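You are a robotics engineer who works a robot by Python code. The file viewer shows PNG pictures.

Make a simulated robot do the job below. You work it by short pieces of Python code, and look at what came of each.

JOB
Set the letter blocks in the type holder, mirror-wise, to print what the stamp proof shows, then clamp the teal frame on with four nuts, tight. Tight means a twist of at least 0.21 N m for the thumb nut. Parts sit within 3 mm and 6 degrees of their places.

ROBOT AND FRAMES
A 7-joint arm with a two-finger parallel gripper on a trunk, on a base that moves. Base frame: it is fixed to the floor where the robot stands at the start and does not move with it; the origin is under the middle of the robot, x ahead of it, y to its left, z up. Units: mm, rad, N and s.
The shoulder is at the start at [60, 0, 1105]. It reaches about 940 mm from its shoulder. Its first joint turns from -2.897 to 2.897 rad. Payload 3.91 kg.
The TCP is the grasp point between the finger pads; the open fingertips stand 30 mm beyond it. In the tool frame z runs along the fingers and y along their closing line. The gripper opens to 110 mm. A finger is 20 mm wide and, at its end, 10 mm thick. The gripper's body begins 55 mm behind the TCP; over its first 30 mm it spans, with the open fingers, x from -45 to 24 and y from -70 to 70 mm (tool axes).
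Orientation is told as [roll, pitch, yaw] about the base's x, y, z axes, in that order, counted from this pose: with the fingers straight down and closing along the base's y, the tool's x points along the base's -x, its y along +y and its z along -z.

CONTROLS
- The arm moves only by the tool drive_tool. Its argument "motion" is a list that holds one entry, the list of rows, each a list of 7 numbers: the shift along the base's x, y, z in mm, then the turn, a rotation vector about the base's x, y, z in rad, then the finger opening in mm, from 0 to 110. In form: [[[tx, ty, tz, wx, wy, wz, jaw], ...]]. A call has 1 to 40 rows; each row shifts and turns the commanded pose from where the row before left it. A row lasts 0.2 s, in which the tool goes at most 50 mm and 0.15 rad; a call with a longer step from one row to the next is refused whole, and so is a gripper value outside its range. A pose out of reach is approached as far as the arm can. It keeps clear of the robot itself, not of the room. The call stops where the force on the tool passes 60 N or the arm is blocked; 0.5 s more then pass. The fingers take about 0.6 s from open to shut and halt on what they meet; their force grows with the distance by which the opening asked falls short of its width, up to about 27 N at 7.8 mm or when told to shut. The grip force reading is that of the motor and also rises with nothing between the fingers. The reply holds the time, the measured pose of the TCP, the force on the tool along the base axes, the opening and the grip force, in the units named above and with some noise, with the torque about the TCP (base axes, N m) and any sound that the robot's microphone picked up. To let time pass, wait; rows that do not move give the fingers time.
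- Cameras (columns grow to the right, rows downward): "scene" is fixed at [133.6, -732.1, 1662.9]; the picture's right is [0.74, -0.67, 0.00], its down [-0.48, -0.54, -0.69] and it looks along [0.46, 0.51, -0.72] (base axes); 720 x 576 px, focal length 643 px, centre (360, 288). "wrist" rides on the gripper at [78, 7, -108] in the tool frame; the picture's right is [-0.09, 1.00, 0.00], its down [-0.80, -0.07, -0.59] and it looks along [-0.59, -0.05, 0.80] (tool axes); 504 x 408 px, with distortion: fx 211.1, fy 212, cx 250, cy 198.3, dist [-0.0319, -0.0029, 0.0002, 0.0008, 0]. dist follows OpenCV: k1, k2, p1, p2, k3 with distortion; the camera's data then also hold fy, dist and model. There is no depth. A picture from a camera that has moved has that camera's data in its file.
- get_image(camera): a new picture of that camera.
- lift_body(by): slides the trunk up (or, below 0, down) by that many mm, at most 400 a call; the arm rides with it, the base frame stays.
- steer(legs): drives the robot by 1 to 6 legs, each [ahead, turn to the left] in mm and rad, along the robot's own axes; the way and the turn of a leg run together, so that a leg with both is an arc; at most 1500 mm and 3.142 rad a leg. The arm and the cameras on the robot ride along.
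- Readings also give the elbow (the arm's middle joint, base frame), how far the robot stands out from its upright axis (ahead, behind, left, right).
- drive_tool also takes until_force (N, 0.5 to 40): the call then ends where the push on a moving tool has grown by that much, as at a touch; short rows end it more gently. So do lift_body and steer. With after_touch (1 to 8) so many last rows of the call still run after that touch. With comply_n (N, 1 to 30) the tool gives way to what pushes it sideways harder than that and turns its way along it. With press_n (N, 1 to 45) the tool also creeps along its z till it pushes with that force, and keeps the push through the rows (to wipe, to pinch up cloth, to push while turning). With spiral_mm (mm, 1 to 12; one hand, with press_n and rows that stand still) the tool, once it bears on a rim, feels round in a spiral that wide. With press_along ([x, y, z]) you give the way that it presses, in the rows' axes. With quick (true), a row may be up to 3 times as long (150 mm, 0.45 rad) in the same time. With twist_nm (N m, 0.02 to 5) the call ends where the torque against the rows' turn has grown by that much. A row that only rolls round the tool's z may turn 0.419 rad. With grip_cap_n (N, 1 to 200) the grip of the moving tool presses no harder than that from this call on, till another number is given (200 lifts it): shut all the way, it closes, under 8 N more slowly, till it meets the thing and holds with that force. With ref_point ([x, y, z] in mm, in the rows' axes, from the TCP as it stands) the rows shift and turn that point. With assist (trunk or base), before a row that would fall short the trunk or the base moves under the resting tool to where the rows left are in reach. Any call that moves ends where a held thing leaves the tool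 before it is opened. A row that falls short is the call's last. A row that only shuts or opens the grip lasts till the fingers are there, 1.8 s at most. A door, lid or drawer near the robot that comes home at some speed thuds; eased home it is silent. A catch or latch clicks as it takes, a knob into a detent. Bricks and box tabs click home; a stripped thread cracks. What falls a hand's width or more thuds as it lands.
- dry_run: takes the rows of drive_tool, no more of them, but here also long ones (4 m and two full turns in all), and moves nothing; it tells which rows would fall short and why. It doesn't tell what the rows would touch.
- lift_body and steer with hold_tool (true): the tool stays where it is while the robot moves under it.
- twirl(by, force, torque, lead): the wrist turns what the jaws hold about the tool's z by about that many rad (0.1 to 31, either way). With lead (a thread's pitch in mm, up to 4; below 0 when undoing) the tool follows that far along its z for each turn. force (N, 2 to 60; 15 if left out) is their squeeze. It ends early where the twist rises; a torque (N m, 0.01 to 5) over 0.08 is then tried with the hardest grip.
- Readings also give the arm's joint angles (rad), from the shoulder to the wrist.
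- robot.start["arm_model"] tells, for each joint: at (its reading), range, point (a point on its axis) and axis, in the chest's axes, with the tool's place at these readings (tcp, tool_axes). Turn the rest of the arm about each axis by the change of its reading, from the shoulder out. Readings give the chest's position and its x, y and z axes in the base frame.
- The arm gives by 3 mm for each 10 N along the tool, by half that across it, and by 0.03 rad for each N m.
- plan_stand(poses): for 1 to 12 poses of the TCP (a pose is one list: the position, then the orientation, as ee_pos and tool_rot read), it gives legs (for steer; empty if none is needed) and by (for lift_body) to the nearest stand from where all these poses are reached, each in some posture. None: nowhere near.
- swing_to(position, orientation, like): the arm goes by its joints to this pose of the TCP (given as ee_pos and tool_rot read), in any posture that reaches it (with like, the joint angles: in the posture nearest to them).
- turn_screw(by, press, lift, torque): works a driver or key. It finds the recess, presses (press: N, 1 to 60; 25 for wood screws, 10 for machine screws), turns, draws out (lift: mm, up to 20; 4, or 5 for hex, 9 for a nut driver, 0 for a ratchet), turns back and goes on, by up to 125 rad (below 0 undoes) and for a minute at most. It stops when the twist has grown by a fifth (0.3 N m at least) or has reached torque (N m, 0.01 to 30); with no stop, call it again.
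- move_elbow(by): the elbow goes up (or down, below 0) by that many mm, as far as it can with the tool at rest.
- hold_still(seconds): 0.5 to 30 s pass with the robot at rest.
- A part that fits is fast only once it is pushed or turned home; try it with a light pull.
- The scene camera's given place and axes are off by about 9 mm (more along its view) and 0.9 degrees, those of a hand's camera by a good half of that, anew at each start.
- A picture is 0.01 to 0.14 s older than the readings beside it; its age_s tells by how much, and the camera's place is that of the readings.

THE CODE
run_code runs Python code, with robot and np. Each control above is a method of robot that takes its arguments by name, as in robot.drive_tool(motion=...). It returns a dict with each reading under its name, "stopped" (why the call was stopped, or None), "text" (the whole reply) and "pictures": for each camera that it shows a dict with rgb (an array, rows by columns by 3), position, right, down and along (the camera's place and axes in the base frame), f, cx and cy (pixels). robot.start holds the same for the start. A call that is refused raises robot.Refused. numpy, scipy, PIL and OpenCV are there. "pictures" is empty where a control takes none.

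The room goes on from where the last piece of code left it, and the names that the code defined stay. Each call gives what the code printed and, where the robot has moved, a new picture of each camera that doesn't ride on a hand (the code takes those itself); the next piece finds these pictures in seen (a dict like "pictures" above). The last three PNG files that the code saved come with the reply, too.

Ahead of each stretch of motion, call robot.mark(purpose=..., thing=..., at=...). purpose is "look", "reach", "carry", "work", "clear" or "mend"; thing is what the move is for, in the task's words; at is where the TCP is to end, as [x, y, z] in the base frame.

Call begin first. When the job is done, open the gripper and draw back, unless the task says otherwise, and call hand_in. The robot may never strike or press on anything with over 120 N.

Request:
begin()

```text
The code runs in /workdir/runs/start0.
clock: 0.0
ee_pos: [451.3, -127.6, 1207.4]
tool_rot: [0.0, -0.001, 0.0]
contact_force: [-0.6, -0.7, -0.8]
ft_torque: [0.01, 0.01, 0.01]
finger_gap: 109.9
grip_force: 0.1
joint angles: [0.194, 0.077, -0.127, 1.799, 0.01, 1.265, -0.323]
elbow: [124.5, -19.5, 1482.2]
trunk travel left (down, up): [-550.0, 60.0]
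robot x, y, heading: [-0.7, -0.2, -0.001]
stands out: [501.0, 250.0, 258.0, 258.0]
chest position: [-0.2, -0.8, 1104.4]
chest axes: [[1.0, 0.0, 0.0], [0.0, 1.0, 0.0], [0.0, 0.0, 1.0]]
at 0 s; pictures: scene
```

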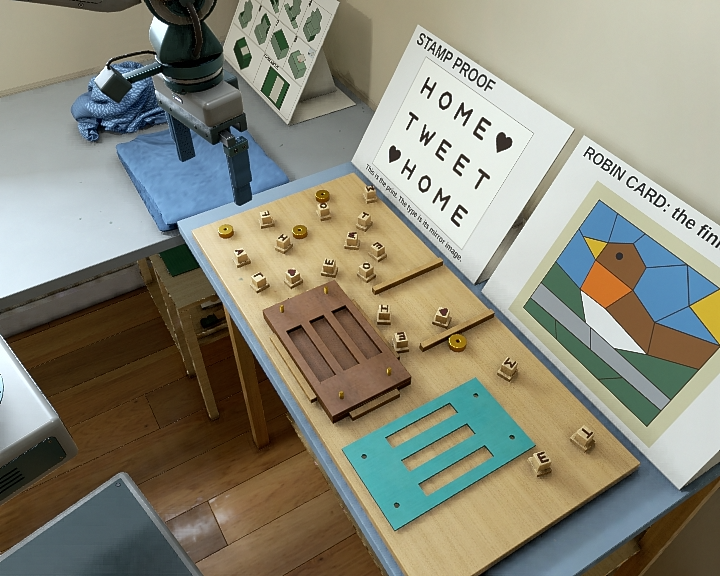

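```python
from PIL import Image
import cv2, os, json
print(robot.start.keys())
for k,v in robot.start.items():
    if k not in('pictures',): print(k, v)
sc=robot.start['pictures']['scene']
print({k:v for k,v in sc.items() if k!='rgb'})
im=Image.fromarray(sc['rgb']); im.save('s0.png')
im.crop((180,160,540,400)).resize((1440,960),Image.LANCZOS).save('s0a.png')
im.crop((320,300,680,576)).resize((1440,1104),Image.LANCZOS).save('s0b.png')
r=robot.get_image(camera='wrist')
w=r['pictures']['wrist']
print({k:v for k,v in w.items() if k!='rgb'})
Image.fromarray(w['rgb']).resize((1008,816),Image.LANCZOS).save('w0.png')
print(r['text'])
```

```text
dict_keys(['stopped', 'text', 'clock', 'ee_pos', 'tool_rot', 'contact_force', 'ft_torque', 'finger_gap', 'grip_force', 'joint angles', 'elbow', 'trunk travel left (down, up)', 'robot x, y, heading', 'stands out', 'chest position', 'chest axes', 'pictures', 'arm_model'])
stopped None
text clock: 0.0
ee_pos: [451.3, -127.6, 1207.4]
tool_rot: [0.0, -0.001, 0.0]
contact_force: [-0.6, -0.7, -0.8]
ft_torque: [0.01, 0.01, 0.01]
finger_gap: 109.9
grip_force: 0.1
joint angles: [0.194, 0.077, -0.127, 1.799, 0.01, 1.265, -0.323]
elbow: [124.5, -19.5, 1482.2]
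trunk travel left (down, up): [-550.0, 60.0]
robot x, y, heading: [-0.7, -0.2, -0.001]
stands out: [501.0, 250.0, 258.0, 258.0]
chest position: [-0.2, -0.8, 1104.4]
chest axes: [[1.0, 0.0, 0.0], [0.0, 1.0, 0.0], [0.0, 0.0, 1.0]]
clock 0.0
ee_pos [451.3, -127.6, 1207.4]
tool_rot [0.0, -0.001, 0.0]
contact_force [-0.6, -0.7, -0.8]
ft_torque [0.01, 0.01, 0.01]
finger_gap 109.9
grip_force 0.1
joint angles [0.194, 0.077, -0.127, 1.799, 0.01, 1.265, -0.323]
elbow [124.5, -19.5, 1482.2]
trunk travel left (down, up) [-550.0, 60.0]
robot x, y, heading [-0.7, -0.2, -0.001]
stands out [501.0, 250.0, 258.0, 258.0]
chest position [-0.2, -0.8, 1104.4]
chest axes [[1.0, 0.0, 0.0], [0.0, 1.0, 0.0], [0.0, 0.0, 1.0]]
arm_model {'at': [0.19338, 0.0761, -0.12706, 1.79996, 0.01012, 1.26606, -0.32376], 'range': [[-2.86234, 2.86234], [-1.46608, 2.05949], [-2.56563, 2.56563], [0.03491, 2.56563], [-2.86234, 2.86234], [-2.00713, 2.00713], [-3.00197, 3.00197]], 'point': [[60.0, 0.0, -159.9], [60.0, 0.0, 0.1], [68.5, -1.7, 113.7], [124.0, -17.5, 376.1], [236.2, -54.7, 378.6], [451.5, -126.7, 307.2], [451.5, -126.7, 237.2]], 'axis': [[0.0, 0.0, -1.0], [0.1923, 0.9813, 0.0], [0.0745, -0.0146, 0.9971], [0.3146, 0.9492, -0.0096], [0.9046, -0.3029, -0.2999], [0.3175, 0.9483, 0.0], [0.0001, 0.0, -1.0]], 'slides': [False, False, False, False, False, False, False], 'tcp': [451.6, -126.7, 102.2], 'tool_axes': [[-1.0, -0.0006, -0.0001], [-0.0006, 1.0, 0.0], [0.0001, 0.0, -1.0]]}
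{'position': array([ 133.6, -732.1, 1662.9]), 'right': array([ 0.7429, -0.6694,  0.    ]), 'down': array([-0.4828, -0.5358, -0.6927]), 'along': array([ 0.4637,  0.5146, -0.7212]), 'f': 643.1, 'cx': 360.0, 'cy': 288.0, 'age_s': 0.042}
{'position': array([ 372.4, -119.7, 1316.4]), 'right': array([ 8.810e-02,  9.961e-01, -3.000e-04]), 'down': array([ 0.8018, -0.0707,  0.5934]), 'along': array([ 0.5912, -0.0525, -0.8049]), 'f': 211.1, 'cx': 250.0, 'cy': 198.3, 'fy': 212.0, 'dist': array([-0.0319, -0.0029,  0.0002,  0.0008,  0.    ]), 'model': 'radial', 'age_s': 0.025}
taken
at 0 s; pictures: s0a.png, s0b.png, w0.png
```

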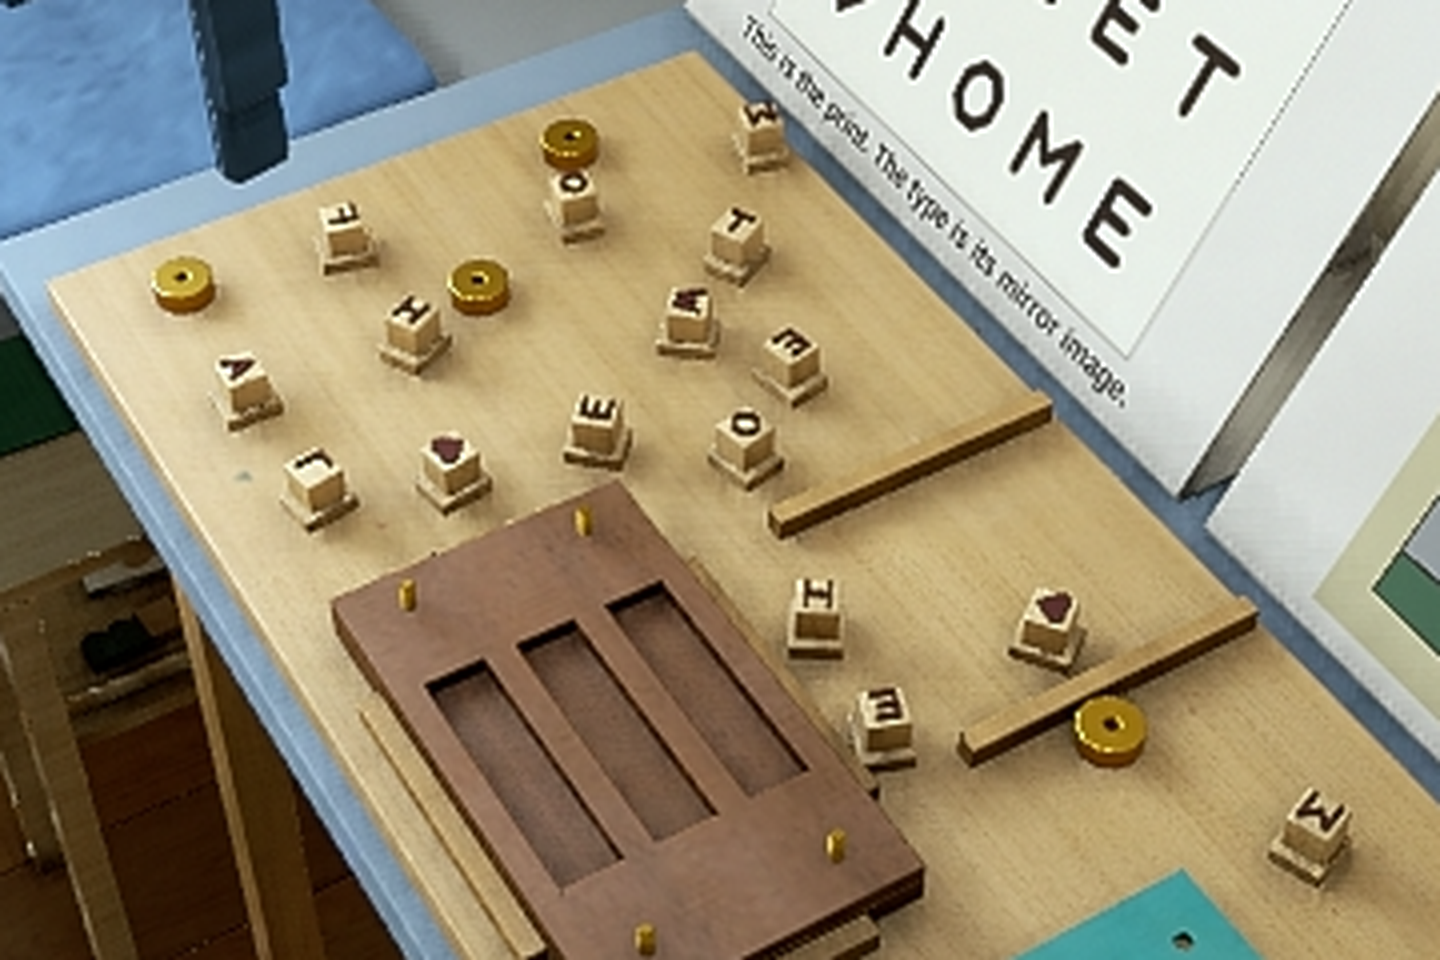

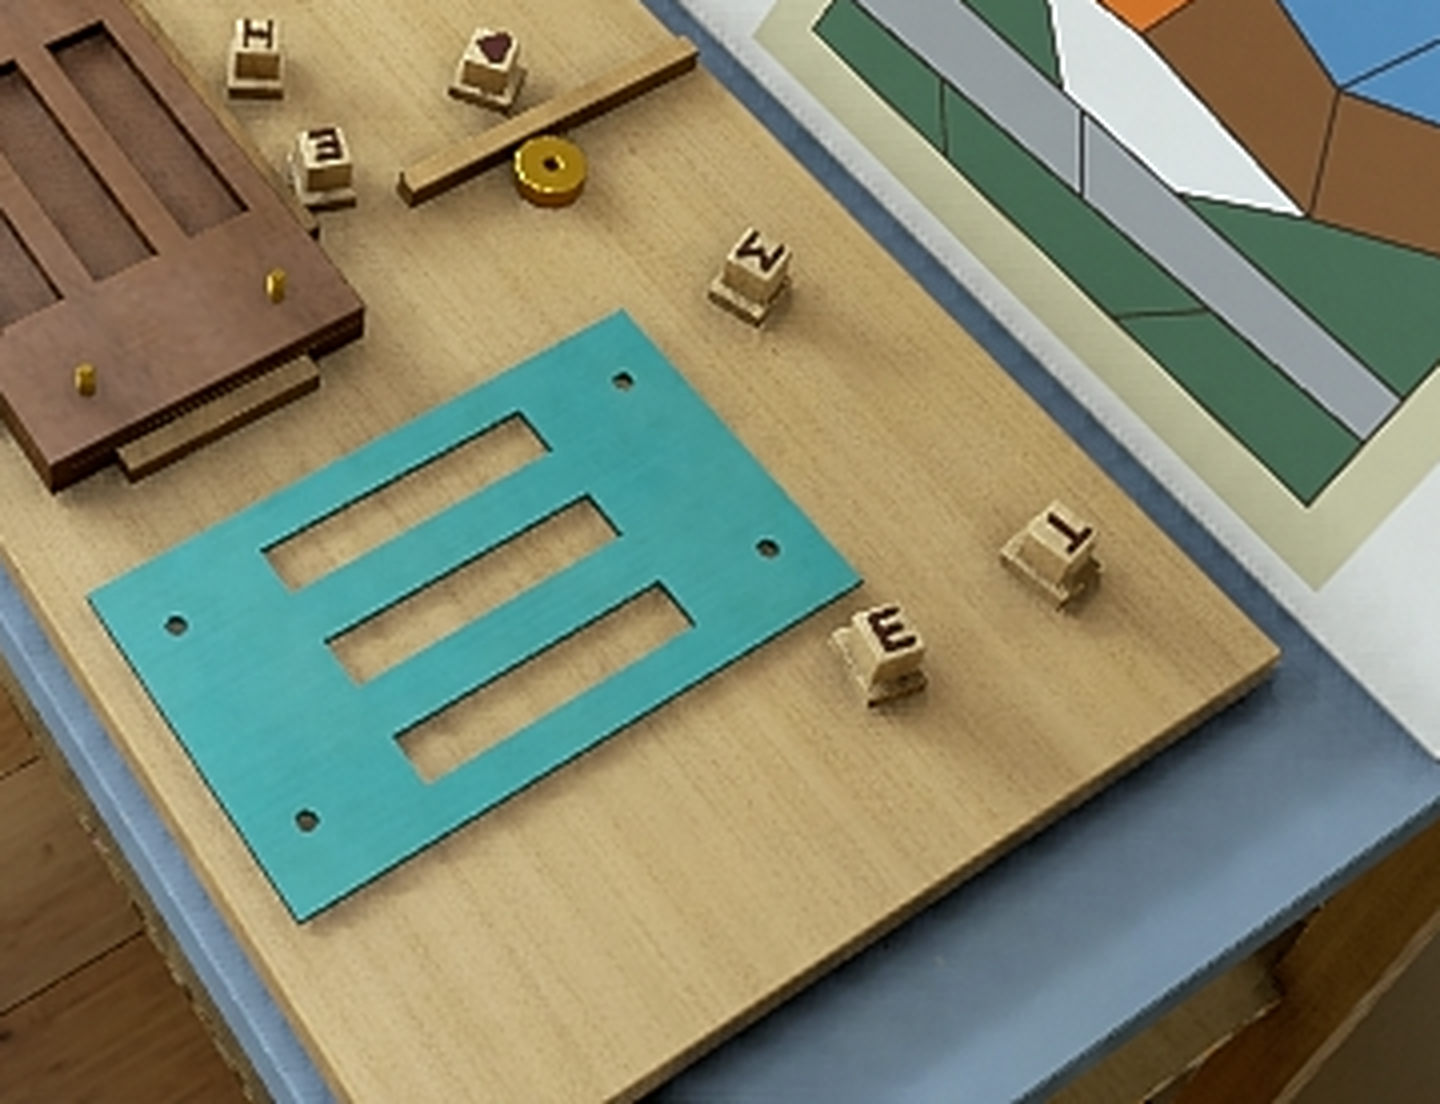

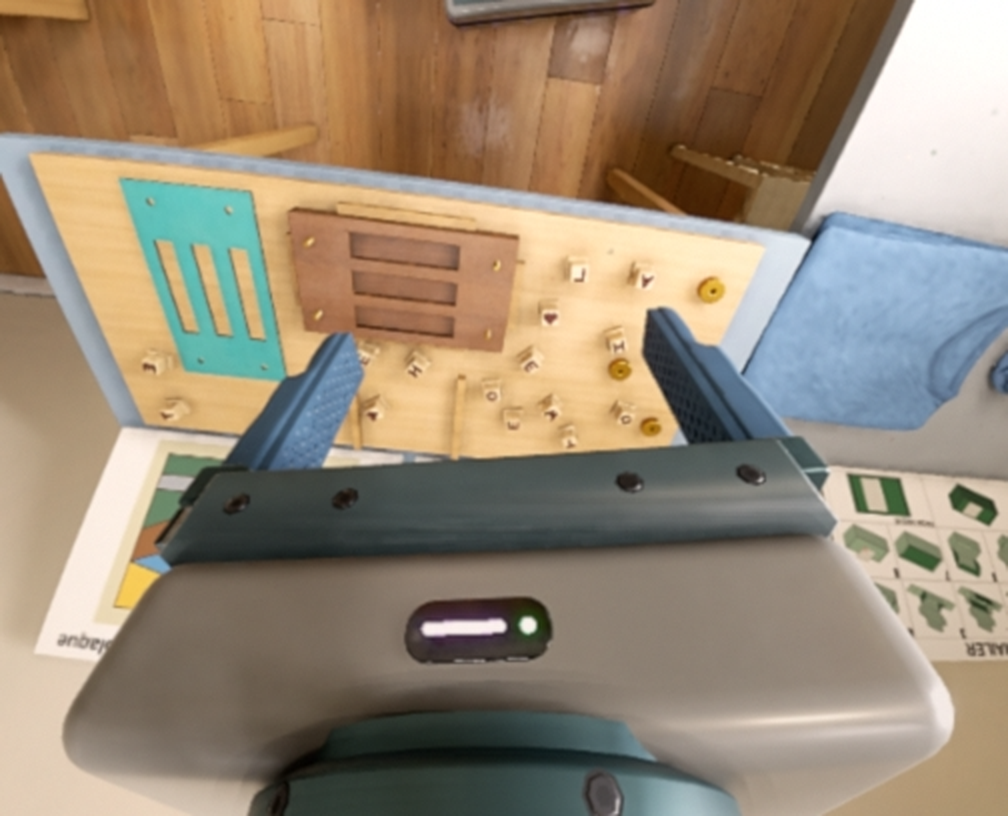

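```python
from scipy.spatial.transform import Rotation as Rot
np.set_printoptions(precision=2,suppress=True,linewidth=160)
def camR(c): return np.array([c['right'],c['down'],c['along']],float)
def Kd(c):
    K=np.array([[c['f'],0,c['cx']],[0,c.get('fy',c['f']),c['cy']],[0,0,1.]])
    return K,np.array(c.get('dist',np.zeros(5)),float)
def ray(c,uv):
    K,d=Kd(c)
    p=cv2.undistortPoints(np.array(uv,float).reshape(-1,1,2),K,d).reshape(-1,2)
    v=np.c_[p,np.ones(len(p))]@camR(c)
    v/=np.linalg.norm(v,axis=1)[:,None]
    return v
def onz(c,uv,z):
    v=ray(c,uv); o=np.array(c['position'],float)
    return o+v*((z-o[2])/v[:,2])[:,None]
def proj(c,P):
    P=np.array(P,float).reshape(-1,3)
    q=(P-c['position'])@camR(c).T
    K,d=Kd(c)
    x=q[:,0]/q[:,2];y=q[:,1]/q[:,2];r2=x*x+y*y
    k=1+d[0]*r2+d[1]*r2*r2+d[4]*r2**3
    xd=x*k+2*d[2]*x*y+d[3]*(r2+2*x*x); yd=y*k+d[2]*(r2+2*y*y)+2*d[3]*x*y
    return np.c_[K[0,0]*xd+K[0,2],K[1,1]*yd+K[1,2]]
def tri(obs):
    A=np.zeros((3,3));b=np.zeros(3);L=[]
    for c,uv in obs:
        v=ray(c,uv)[0];M=np.eye(3)-np.outer(v,v);A+=M;b+=M@c['position'];L.append((M,c['position']))
    p=np.linalg.solve(A,b)
    return p,[round(float(np.linalg.norm(M@(p-o))),2) for M,o in L]
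def A_(u,v): return (180+(u+.5)/4-.5,160+(v+.5)/4-.5)
def B_(u,v): return (320+(u+.5)/4-.5,300+(v+.5)/4-.5)
def W_(u,v): return ((u+.5)/2-.5,(v+.5)/2-.5)
w0=w
pts={'board NL':(A_(48,283),W_(765,246)),'board NR':(None,W_(30,153)),
'nutA':(A_(182,277),W_(712,290)),'nutB':(A_(478,280),W_(620,369)),'nutC':(A_(570,136),W_(652,427)),
'hold NL':(A_(333,602),W_(519,236)),'hold FL':(A_(617,479),W_(503,351)),'hold NR':(B_(52,465),W_(288,211)),
'fr1':(B_(88,598),W_(252,191)),'fr2':(B_(301,921),W_(120,179)),'fr3':(B_(622,310),W_(286,381)),'fr4':(B_(862,580),W_(186,372)),
'h1':(B_(176,625),W_(229,210)),'h2':(B_(307,820),W_(151,202)),'h3':(B_(623,380),W_(262,368)),'h4':(B_(767,547),W_(200,361)),
'heart':(A_(447,449),W_(550,315)),'L':(A_(313,462),W_(579,272))}
for k,(a,b) in pts.items():
    if a is None: continue
    print(k,*tri([(sc,a),(w,b)]))
im.crop((340,10,600,300)).resize((1040,1160),Image.LANCZOS).save('s0c.png')
```

```text
board NL [512.58 137.87 885.72] [10.08, 10.08]
nutA [549.02  81.97 904.71] [8.26, 8.26]
nutB [644.34  -4.92 901.16] [4.05, 4.05]
nutC [734.62  41.18 907.07] [1.79, 1.79]
hold NL [ 487.15 -111.12  888.32] [5.07, 5.07]
hold FL [ 612.83 -138.35  894.61] [3.74, 3.74]
hold NR [ 444.61 -334.66  880.32] [4.59, 4.59]
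fr1 [ 426.28 -374.21  860.29] [4.15, 4.15]
fr2 [ 400.61 -506.08  859.59] [3.12, 3.12]
fr3 [ 648.43 -421.24  870.88] [1.15, 1.15]
fr4 [ 625.99 -551.27  865.96] [1.08, 1.08]
h1 [ 440.66 -403.75  863.67] [3.98, 3.98]
h2 [ 424.91 -483.79  861.65] [3.19, 3.19]
h3 [ 624.65 -442.8   872.48] [1.98, 1.98]
h4 [ 610.31 -521.55  868.59] [1.22, 1.22]
heart [566.82 -84.4  904.03] [4.98, 4.98]
L [521.26 -54.3  904.78] [6.16, 6.16]
at 0 s; pictures: s0c.png
```

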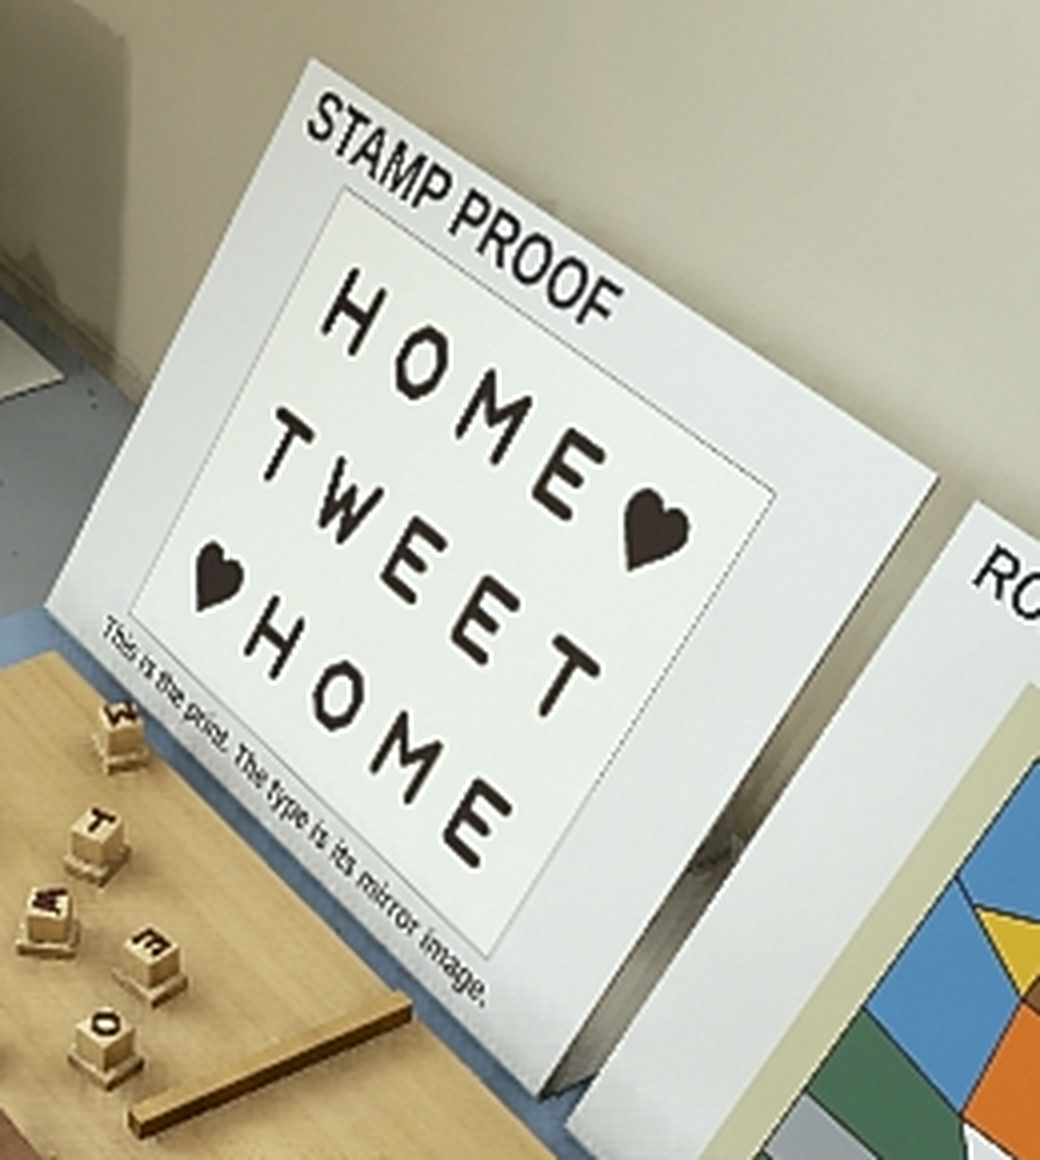

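```python
def grab(cam,n=8):
    L=[robot.get_image(camera=cam) for i in range(n)]
    P=[r['pictures'][cam] for r in L]
    c=dict(P[0]); c['rgb']=np.mean([p['rgb'].astype(np.float32) for p in P],0)
    c['all_pos']=np.array([p['position'] for p in P]); c['all_R']=np.array([camR(p) for p in P])
    return c,L
S0,L=grab('scene',12)
print(L[0].keys(), L[0]['text'])
print([ (cv2.phaseCorrelate(L[0]['pictures']['scene']['rgb'][...,1].astype(np.float32),l['pictures']['scene']['rgb'][...,1].astype(np.float32))[0]) for l in L[1:5]])
W0,L=grab('wrist',12)
print(W0['all_pos'], W0['all_R'][:,2])
def crop(c,box,s,name=None,gain=1.0):
    a=c['rgb'] if isinstance(c,dict) else c
    im=Image.fromarray(np.clip(a*gain,0,255).astype(np.uint8)).crop(box)
    im=im.resize((int(im.width*s),int(im.height*s)),Image.BICUBIC)
    if name: im.save(name)
    return im
crop(S0,(330,365,550,540),6,'a.png')
crop(S0,(250,275,430,430),7,'b.png')
crop(W0,(0,60,400,240),4,'c.png')
```

```text
dict_keys(['stopped', 'text', 'taken', 'pictures']) taken
[(0.0005383844801372106, -0.0018476400576901142), (0.0008342459446453176, -0.0003080530731267572), (0.0028410665077558406, 0.000965906056080712), (0.001004144990702116, -0.002420487393408166)]
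[[ 372.4 -119.7 1316.4]
 [ 372.4 -119.7 1316.4]
 [ 372.4 -119.7 1316.4]
 [ 372.4 -119.7 1316.4]
 [ 372.4 -119.7 1316.4]
 [ 372.4 -119.7 1316.4]
 [ 372.4 -119.7 1316.4]
 [ 372.4 -119.7 1316.4]
 [ 372.4 -119.7 1316.4]
 [ 372.4 -119.7 1316.4]
 [ 372.4 -119.7 1316.4]
 [ 372.4 -119.7 1316.4]] [[ 0.59 -0.05 -0.8 ]
 [ 0.59 -0.05 -0.8 ]
 [ 0.59 -0.05 -0.8 ]
 [ 0.59 -0.05 -0.8 ]
 [ 0.59 -0.05 -0.8 ]
 [ 0.59 -0.05 -0.8 ]
 [ 0.59 -0.05 -0.8 ]
 [ 0.59 -0.05 -0.8 ]
 [ 0.59 -0.05 -0.8 ]
 [ 0.59 -0.05 -0.8 ]
 [ 0.59 -0.05 -0.8 ]
 [ 0.59 -0.05 -0.8 ]]
at 0 s; pictures: a.png, b.png, c.png
```

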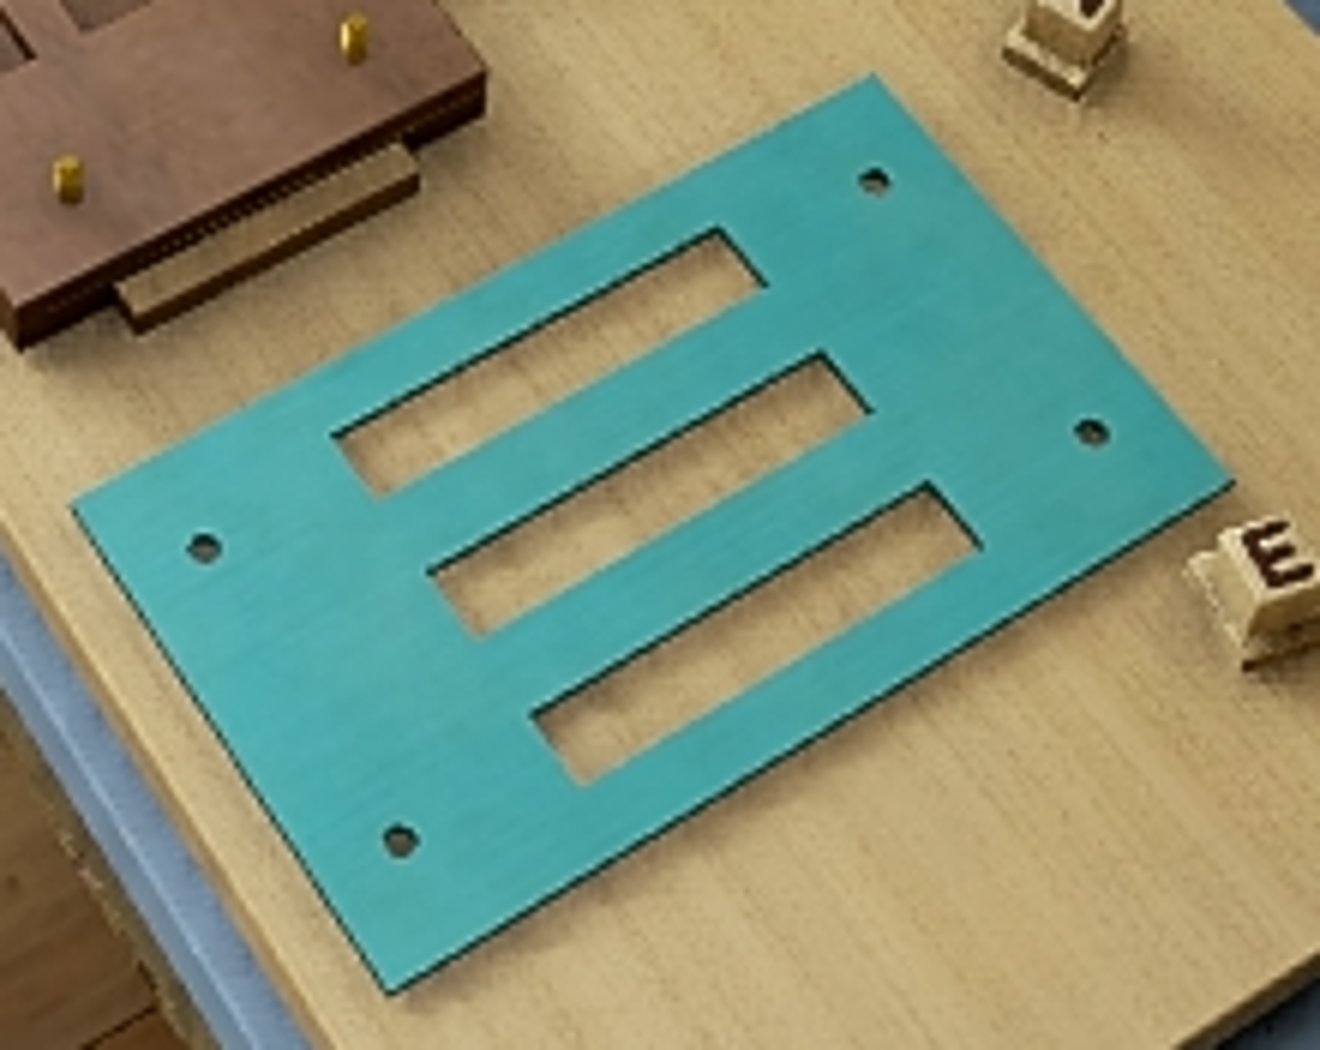

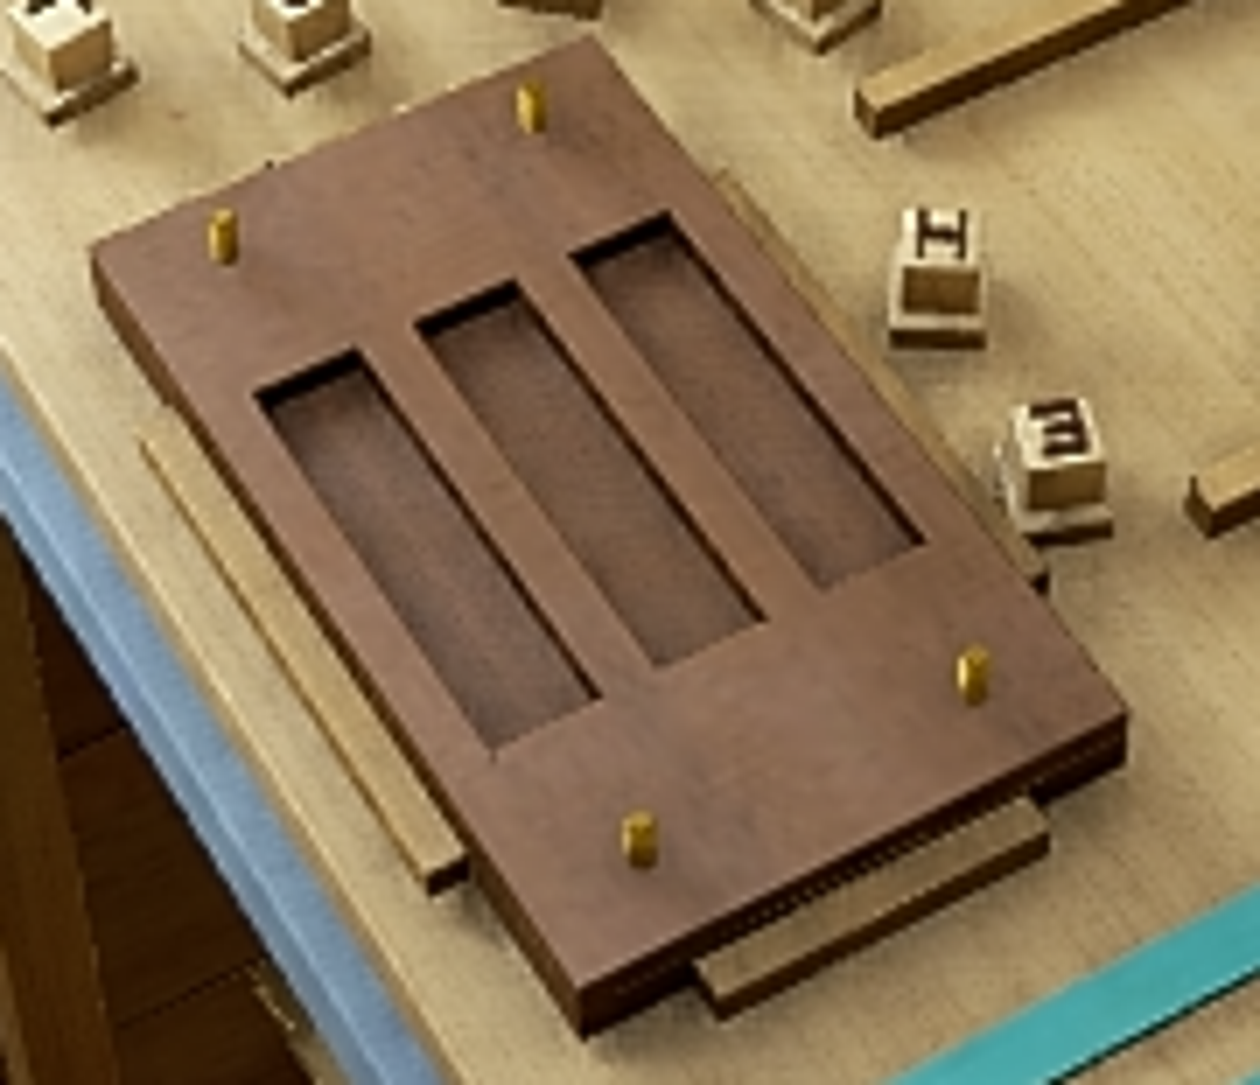

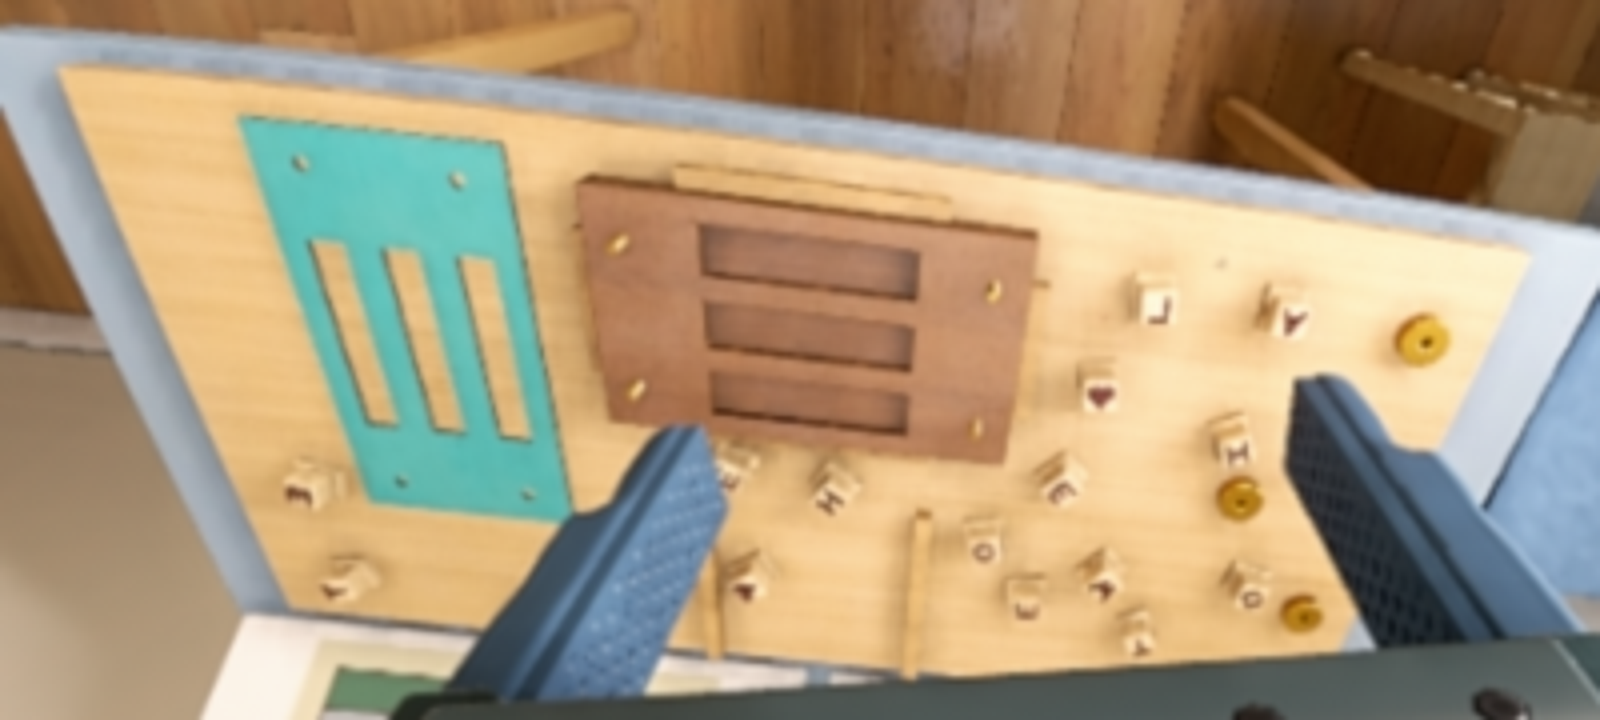

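```python
from scipy.optimize import least_squares
def Z(box,s): return lambda u,v:(box[0]+(u+.5)/s-.5,box[1]+(v+.5)/s-.5)
a=Z((330,365),6);b=Z((250,275),7);c_=Z((0,60),4)
C=[] # group, scene, wrist
for s_,w_ in [((72,508),(505,143)),((390,990),(238,116)),((1234,481),(372,502)),((874,72),(572,522)),
 ((205,548),(457,180)),((400,840),(301,163)),((874,180),(529,494)),((1092,432),(401,482)),
 ((330,434),(494,259)),((718,227),(533,441)),((768,287),(500,437)),((383,499),(458,255)),
 ((425,571),(421,251)),((821,351),(466,433)),((874,411),(432,430)),((481,639),(383,247)),
 ((528,714),(346,243)),((928,481),(399,427)),((984,548),(365,423)),((584,787),(307,239))]:
    C.append(('frame',a(*s_),c_(*w_)))
for s_,w_ in [((91,250),(1038,237)),((590,33),(1004,464)),((1128,714),(609,420)),((582,990),(578,185)),
 ((251,394),(920,252)),((357,347),(917,302)),((603,696),(701,275)),((494,751),(697,224)),
 ((413,324),(915,326)),((516,279),(912,372)),((768,618),(707,347)),((657,670),(704,301)),
 ((567,255),(910,394)),((668,210),(907,437)),((925,543),(712,414)),((822,593),(710,370))]:
    C.append(('holder',b(*s_),c_(*w_)))
C.append(('board',A_(48,283),c_(1530,257))); C.append(('board',B_(1280,655),c_(290,607)))
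for s_,w_ in [(A_(182,277),(1427,343)),(A_(478,280),(1242,502)),(A_(570,136),(1304,617))]: C.append(('nut',s_,c_(*w_)))
for s_,w_ in [(A_(447,449),(1101,396)),(A_(573,184),(1252,598)),(A_(745,424),(984,551)),(A_(409,309),(1239,454)),(A_(817,593),(829,502)),(A_(1054,606),(745,588)),(A_(597,409),(1061,492)),(A_(790,343),(1027,610)),(B_(893,630),(298,495))]: C.append(('blk',s_,c_(*w_)))
G=['frame','holder','board','nut','blk']
def adj(c,p):
    d=dict(c); R=Rot.from_rotvec(p[3:6]).as_matrix()
    d['position']=np.array(c['position'])+p[:3]
    for k in('right','down','along'): d[k]=R@np.array(c[k])
    return d
P0=np.array([onz(S0,s_,885)[0][:2] for g,s_,w_ in C])
gi=np.array([G.index(g) for g,_,_ in C]); us=np.array([s_ for _,s_,_ in C]); uw=np.array([w_ for _,_,w_ in C])
def res(x):
    cs=adj(S0,x[:6]);cw=adj(W0,x[6:12]);z=x[12:17];P=np.c_[x[17:].reshape(-1,2),z[gi]]
    return np.r_[(proj(cs,P)-us).ravel()/.3,(proj(cw,P)-uw).ravel()/.3,x[:3]/7,x[3:6]/.01,x[6:9]/3.5,x[9:12]/.006]
o=least_squares(res,np.r_[np.zeros(12),[885]*5,P0.ravel()])
x=o.x;print(x[:3],x[3:6]*57.3,x[6:9],x[9:12]*57.3,dict(zip(G,x[12:17].round(1))),np.sqrt(np.mean(o.fun**2)))
P=x[17:].reshape(-1,2)
for (g,_,_),p in zip(C,P): print(g,p)
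d=lambda i,j:round(float(np.linalg.norm(P[i]-P[j])),1)
print('frame',d(0,1),d(1,2),d(2,3),d(3,0),'holes',d(4,5),d(6,7),d(4,6),d(5,7),'win',d(8,9),d(9,10),d(12,13),d(13,14),d(8,12),d(12,16))
print('holder',d(20,21),d(21,22),d(22,23),d(23,20),'slot',d(24,25),d(25,26),d(28,29),d(29,30),d(24,28),d(28,32))
SC=adj(S0,x[:6]);WC0=adj(W0,x[6:12])
```

```text
[ 5.1  -2.75 -1.48] [-0.12  0.5  -1.19] [-1.28  0.69  0.37] [0.08 0.24 0.27] {'frame': np.float64(850.3), 'holder': np.float64(867.5), 'board': np.float64(844.7), 'nut': np.float64(856.8), 'blk': np.float64(873.3)} 0.6654023235851153
frame [ 429.57 -381.12]
frame [ 401.61 -513.79]
frame [ 632.39 -563.89]
frame [ 660.72 -431.36]
frame [ 444.43 -411.38]
frame [ 426.99 -491.91]
frame [ 635.8  -452.16]
frame [ 618.48 -533.48]
frame [ 486.52 -409.77]
frame [ 597.5  -434.21]
frame [ 593.18 -454.14]
frame [ 483.18 -430.22]
frame [ 477.7  -449.83]
frame [ 588.7  -474.76]
frame [ 584.93 -494.51]
frame [ 474.3  -470.58]
frame [ 469.17 -490.4 ]
frame [ 580.1  -515.02]
frame [ 575.71 -535.18]
frame [ 465.21 -511.04]
holder [ 498.28 -110.77]
holder [ 631.13 -138.81]
holder [ 580.02 -370.63]
holder [ 449.79 -341.01]
holder [ 499.1  -171.77]
holder [ 525.61 -177.37]
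holder [ 501.04 -290.11]
holder [ 474.78 -284.74]
holder [ 539.29 -180.72]
holder [ 565.86 -186.49]
holder [ 541.16 -298.98]
holder [ 514.51 -292.73]
holder [ 579.35 -189.33]
holder [ 606.39 -195.1 ]
holder [ 581.07 -307.72]
holder [ 554.66 -301.78]
board [535.01 163.65]
board [ 717.04 -679.64]
nut [577.13 109.95]
nut [677.34  11.97]
nut [779.73  64.38]
blk [586.69 -79.28]
blk [744.02  19.69]
blk [ 690.42 -156.72]
blk [631.11   2.82]
blk [ 644.09 -248.68]
blk [ 708.55 -319.99]
blk [ 649.8  -105.16]
blk [ 741.33 -132.62]
blk [ 610.27 -587.25]
frame 135.6 236.2 135.5 236.5 holes 82.4 83.1 195.7 196.0 win 113.6 20.4 113.8 20.1 41.0 41.5
holder 135.8 237.4 133.6 235.3 slot 27.1 115.4 27.2 115.2 41.2 41.0
at 0 s; pictures: none, as the robot has not moved
```

```python
from PIL import ImageDraw
def ortho(c,ctr,z,half,s,ang=0.0,half2=None):
    # top view: picture up = direction ang (base x when 0), picture right = -y
    h2=half if half2 is None else half2
    n=int(2*half*s); m=int(2*h2*s)
    u=(np.arange(m)+.5)/s-h2; v=(np.arange(n)+.5)/s-half
    U,V=np.meshgrid(u,v)
    up=np.array([np.cos(ang),np.sin(ang)]); rt=np.array([np.sin(ang),-np.cos(ang)])
    X=ctr[0]+U*rt[0]-V*up[0];Y=ctr[1]+U*rt[1]-V*up[1]
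    q=proj(c,np.c_[X.ravel(),Y.ravel(),np.full(X.size,z)]).astype(np.float32).reshape(n,m,2)
    return cv2.remap(np.asarray(c['rgb'],np.float32),q[...,0],q[...,1],cv2.INTER_CUBIC)
def sheet(tiles,labels,cols,name):
    h,w=tiles[0].shape[:2]; rows=(len(tiles)+cols-1)//cols
    im=Image.new('RGB',(cols*w,rows*h)); d=ImageDraw.Draw(im)
    for i,(t,l) in enumerate(zip(tiles,labels)):
        im.paste(Image.fromarray(np.clip(t,0,255).astype(np.uint8)),(i%cols*w,i//cols*h)); d.text((i%cols*w+4,i//cols*h+4),l,fill=(0,0,255))
    im.save(name)
BL={'F':A_(342,214),'O1':A_(573,184),'Mfar':A_(761,114),'T1':A_(741,221),'H1':A_(409,309),'MW':A_(690,301),'E1':A_(790,343),'A':A_(238,367),
'L':A_(313,462),'h1':A_(447,449),'E2':A_(597,409),'O2':A_(745,424),'H2':A_(817,593),'E3':A_(885,704),'h2':A_(1054,606),'Mr':A_(1320,811),'T2':B_(1070,530),'E4':B_(893,630)}
BP={k:onz(SC,v,873)[0] for k,v in BL.items()}
for k,v in BP.items(): print(k,v)
sheet([ortho(SC,BP[k],873,24,5.5) for k in BP],list(BP),6,'a.png')
Image.fromarray(np.clip(ortho(SC,(600,-250),873,260,1.6,0,450),0,255).astype(np.uint8)).save('b.png')
# cards
for uv in [(351,161),(483,283),(484,293),(680,489)]: print('card foot',onz(SC,uv,833)[0])
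print('table', onz(SC,[(179,226),(352,163),(400,576)],833))
```

```text
F [649.87  78.12 873.  ]
O1 [744.    19.38 873.  ]
Mfar [846.98  -3.72 873.  ]
T1 [783.61 -56.11 873.  ]
H1 [631.05   3.4  873.  ]
MW [727.8  -80.99 873.  ]
E1 [ 741.27 -132.73  873.  ]
A [551.57  25.73 873.  ]
L [539.85 -45.21 873.  ]
h1 [586.72 -78.81 873.  ]
E2 [ 650.16 -104.87  873.  ]
O2 [ 690.81 -156.38  873.  ]
H2 [ 644.25 -248.13  873.  ]
E3 [ 622.55 -308.19  873.  ]
h2 [ 709.38 -319.63  873.  ]
Mr [ 704.98 -458.28  873.  ]
T2 [ 686.78 -606.67  873.  ]
E4 [ 610.5  -587.29  873.  ]
card foot [919.2  130.63 833.  ]
card foot [ 839.97 -302.86  833.  ]
card foot [ 822.22 -319.63  833.  ]
card foot [ 730.64 -736.67  833.  ]
table [[ 529.81  204.45  833.  ]
 [ 915.78  123.72  833.  ]
 [ 370.42 -554.87  833.  ]]
at 0 s; pictures: a.png, b.png
```

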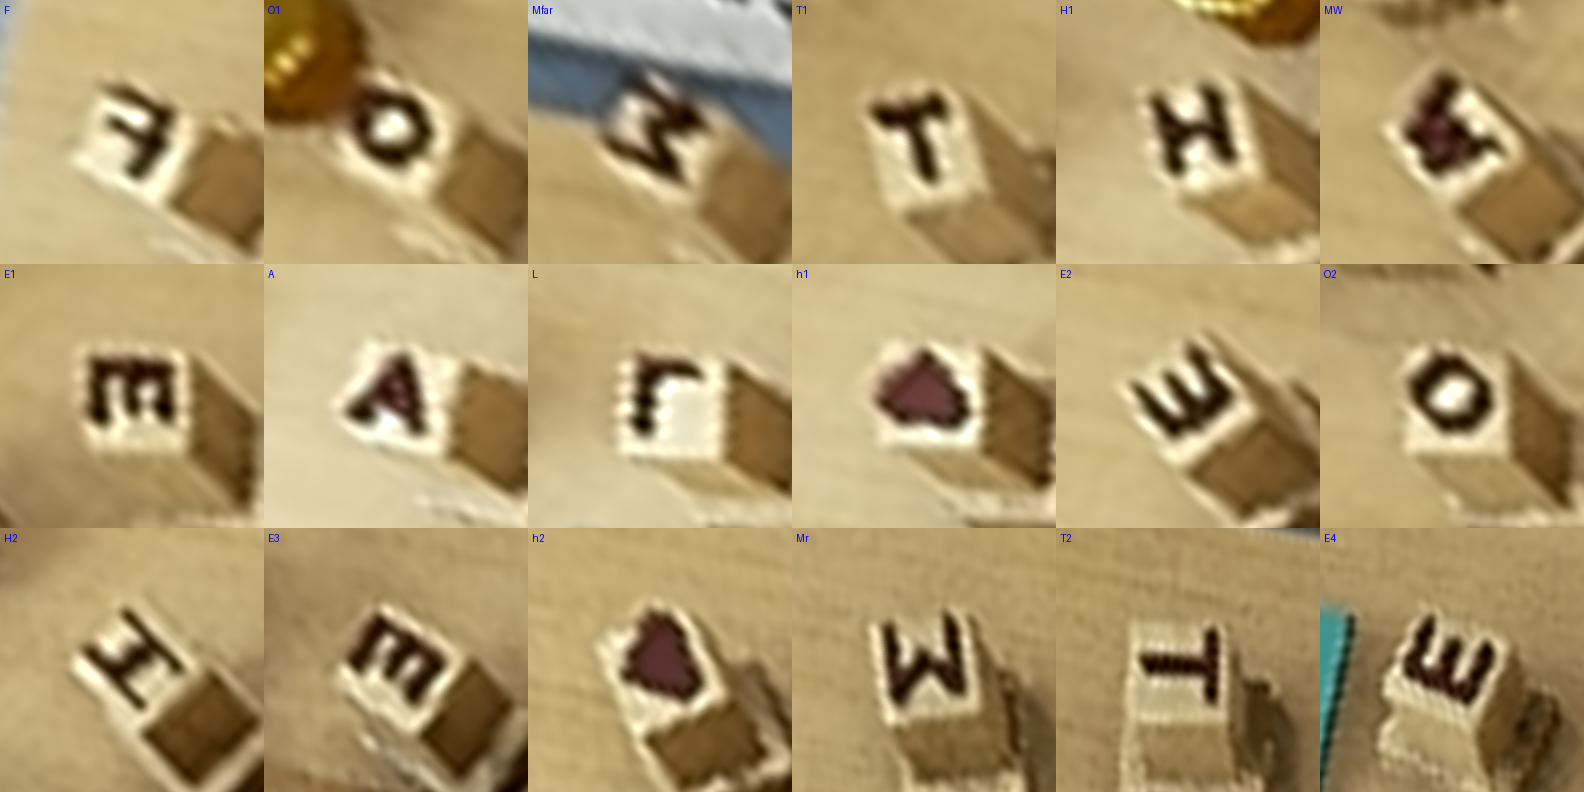

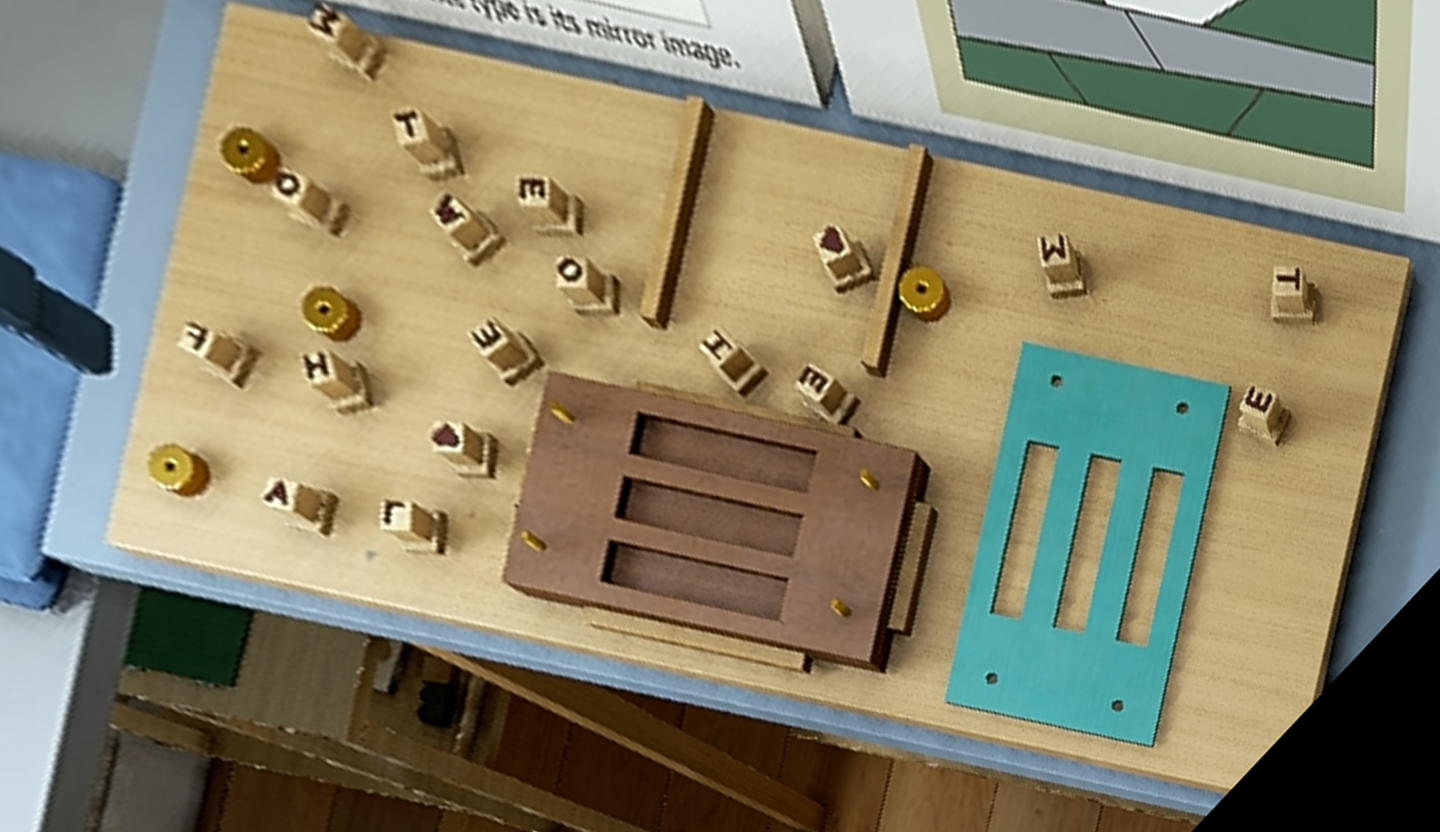

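```python
AM=robot.start['arm_model']
def fk(q):
    R=np.eye(3);t=np.zeros(3);pts=[]
    for i in range(7):
        ax=np.array(AM['axis'][i]);p=np.array(AM['point'][i]);pts.append(R@p+t)
        Ri=Rot.from_rotvec(ax/np.linalg.norm(ax)*(q[i]-AM['at'][i])).as_matrix()
        t=R@(p-Ri@p)+t;R=R@Ri
    return R@np.array(AM['tcp'])+t,R@np.array(AM['tool_axes']).T,np.array(pts)
for q4 in [0.035,0.3,0.5,0.8,1.0,1.8,2.3,2.56]:
    q=list(AM['at']);q[3]=q4;_,_,p=fk(q);print(q4,np.linalg.norm(p[5]-p[1]).round())
poses=[[847,-4,870,0,0,0.9],[847,-4,950,0,0,0.9],[687,-607,870,0,0,0],[687,-607,950,0,0,0],[780,64,875,0,0,0],[577,110,875,0,0,0],[500,-230,890,0,0,1.36],[500,-230,890,0,0,-1.78],[531,-472,880,0,0,0],[478,-330,900,0,0,0],[784,-56,870,0,0,1.8]]
r=robot.plan_stand(poses=poses);print(r['text'])
```

```text
0.035 731.0
0.3 733.0
0.5 726.0
0.8 702.0
1.0 677.0
1.8 513.0
2.3 368.0
2.56 283.0
legs: [[0.0, -0.785], [318.2, 0.0], [0.0, 0.785]]
by: -200.0
at 0 s; pictures: scene
```

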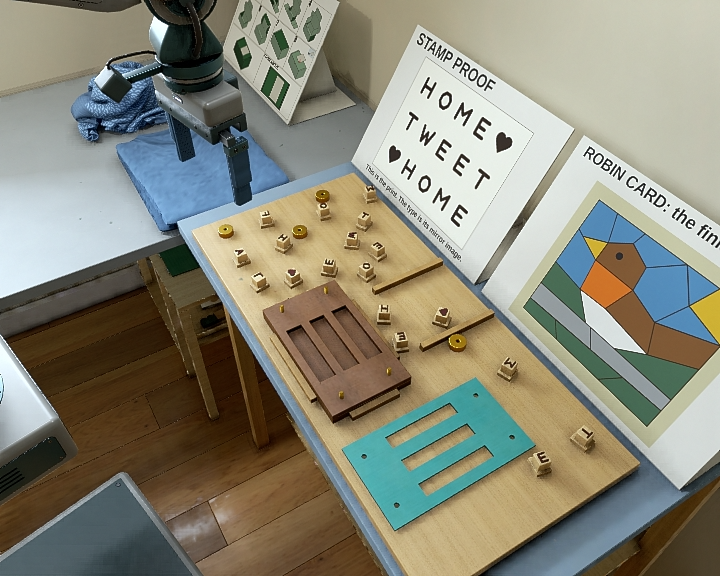

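```python
robot.mark(purpose="reach",thing="letter blocks",at=[535,-357,1207])
r=robot.steer(legs=[[0,-0.88],[185,0],[0,0.68]])
print(r['text'])
W1,L=grab('wrist',8)
crop(W1,(0,0,504,408),2.5,'a.png')
R1=r
```

```text
clock: 5.8
ee_pos: [525.2, -361.5, 1207.1]
tool_rot: [0.001, 0.0, -0.218]
contact_force: [0.1, 1.4, -0.7]
ft_torque: [0.0, 0.0, 0.05]
finger_gap: 109.9
grip_force: 0.1
joint angles: [0.194, 0.077, -0.127, 1.801, 0.01, 1.265, -0.323]
elbow: [231.7, -186.2, 1483.2]
trunk travel left (down, up): [-550.0, 60.0]
robot x, y, heading: [114.1, -137.0, -0.218]
stands out: [501.0, 250.0, 258.0, 258.0]
chest position: [111.6, -138.7, 1105.3]
chest axes: [[0.9758, -0.2188, 0.0], [0.2188, 0.9758, -0.0002], [0.0, 0.0002, 1.0]]
at 6 s; pictures: scene, a.png
```

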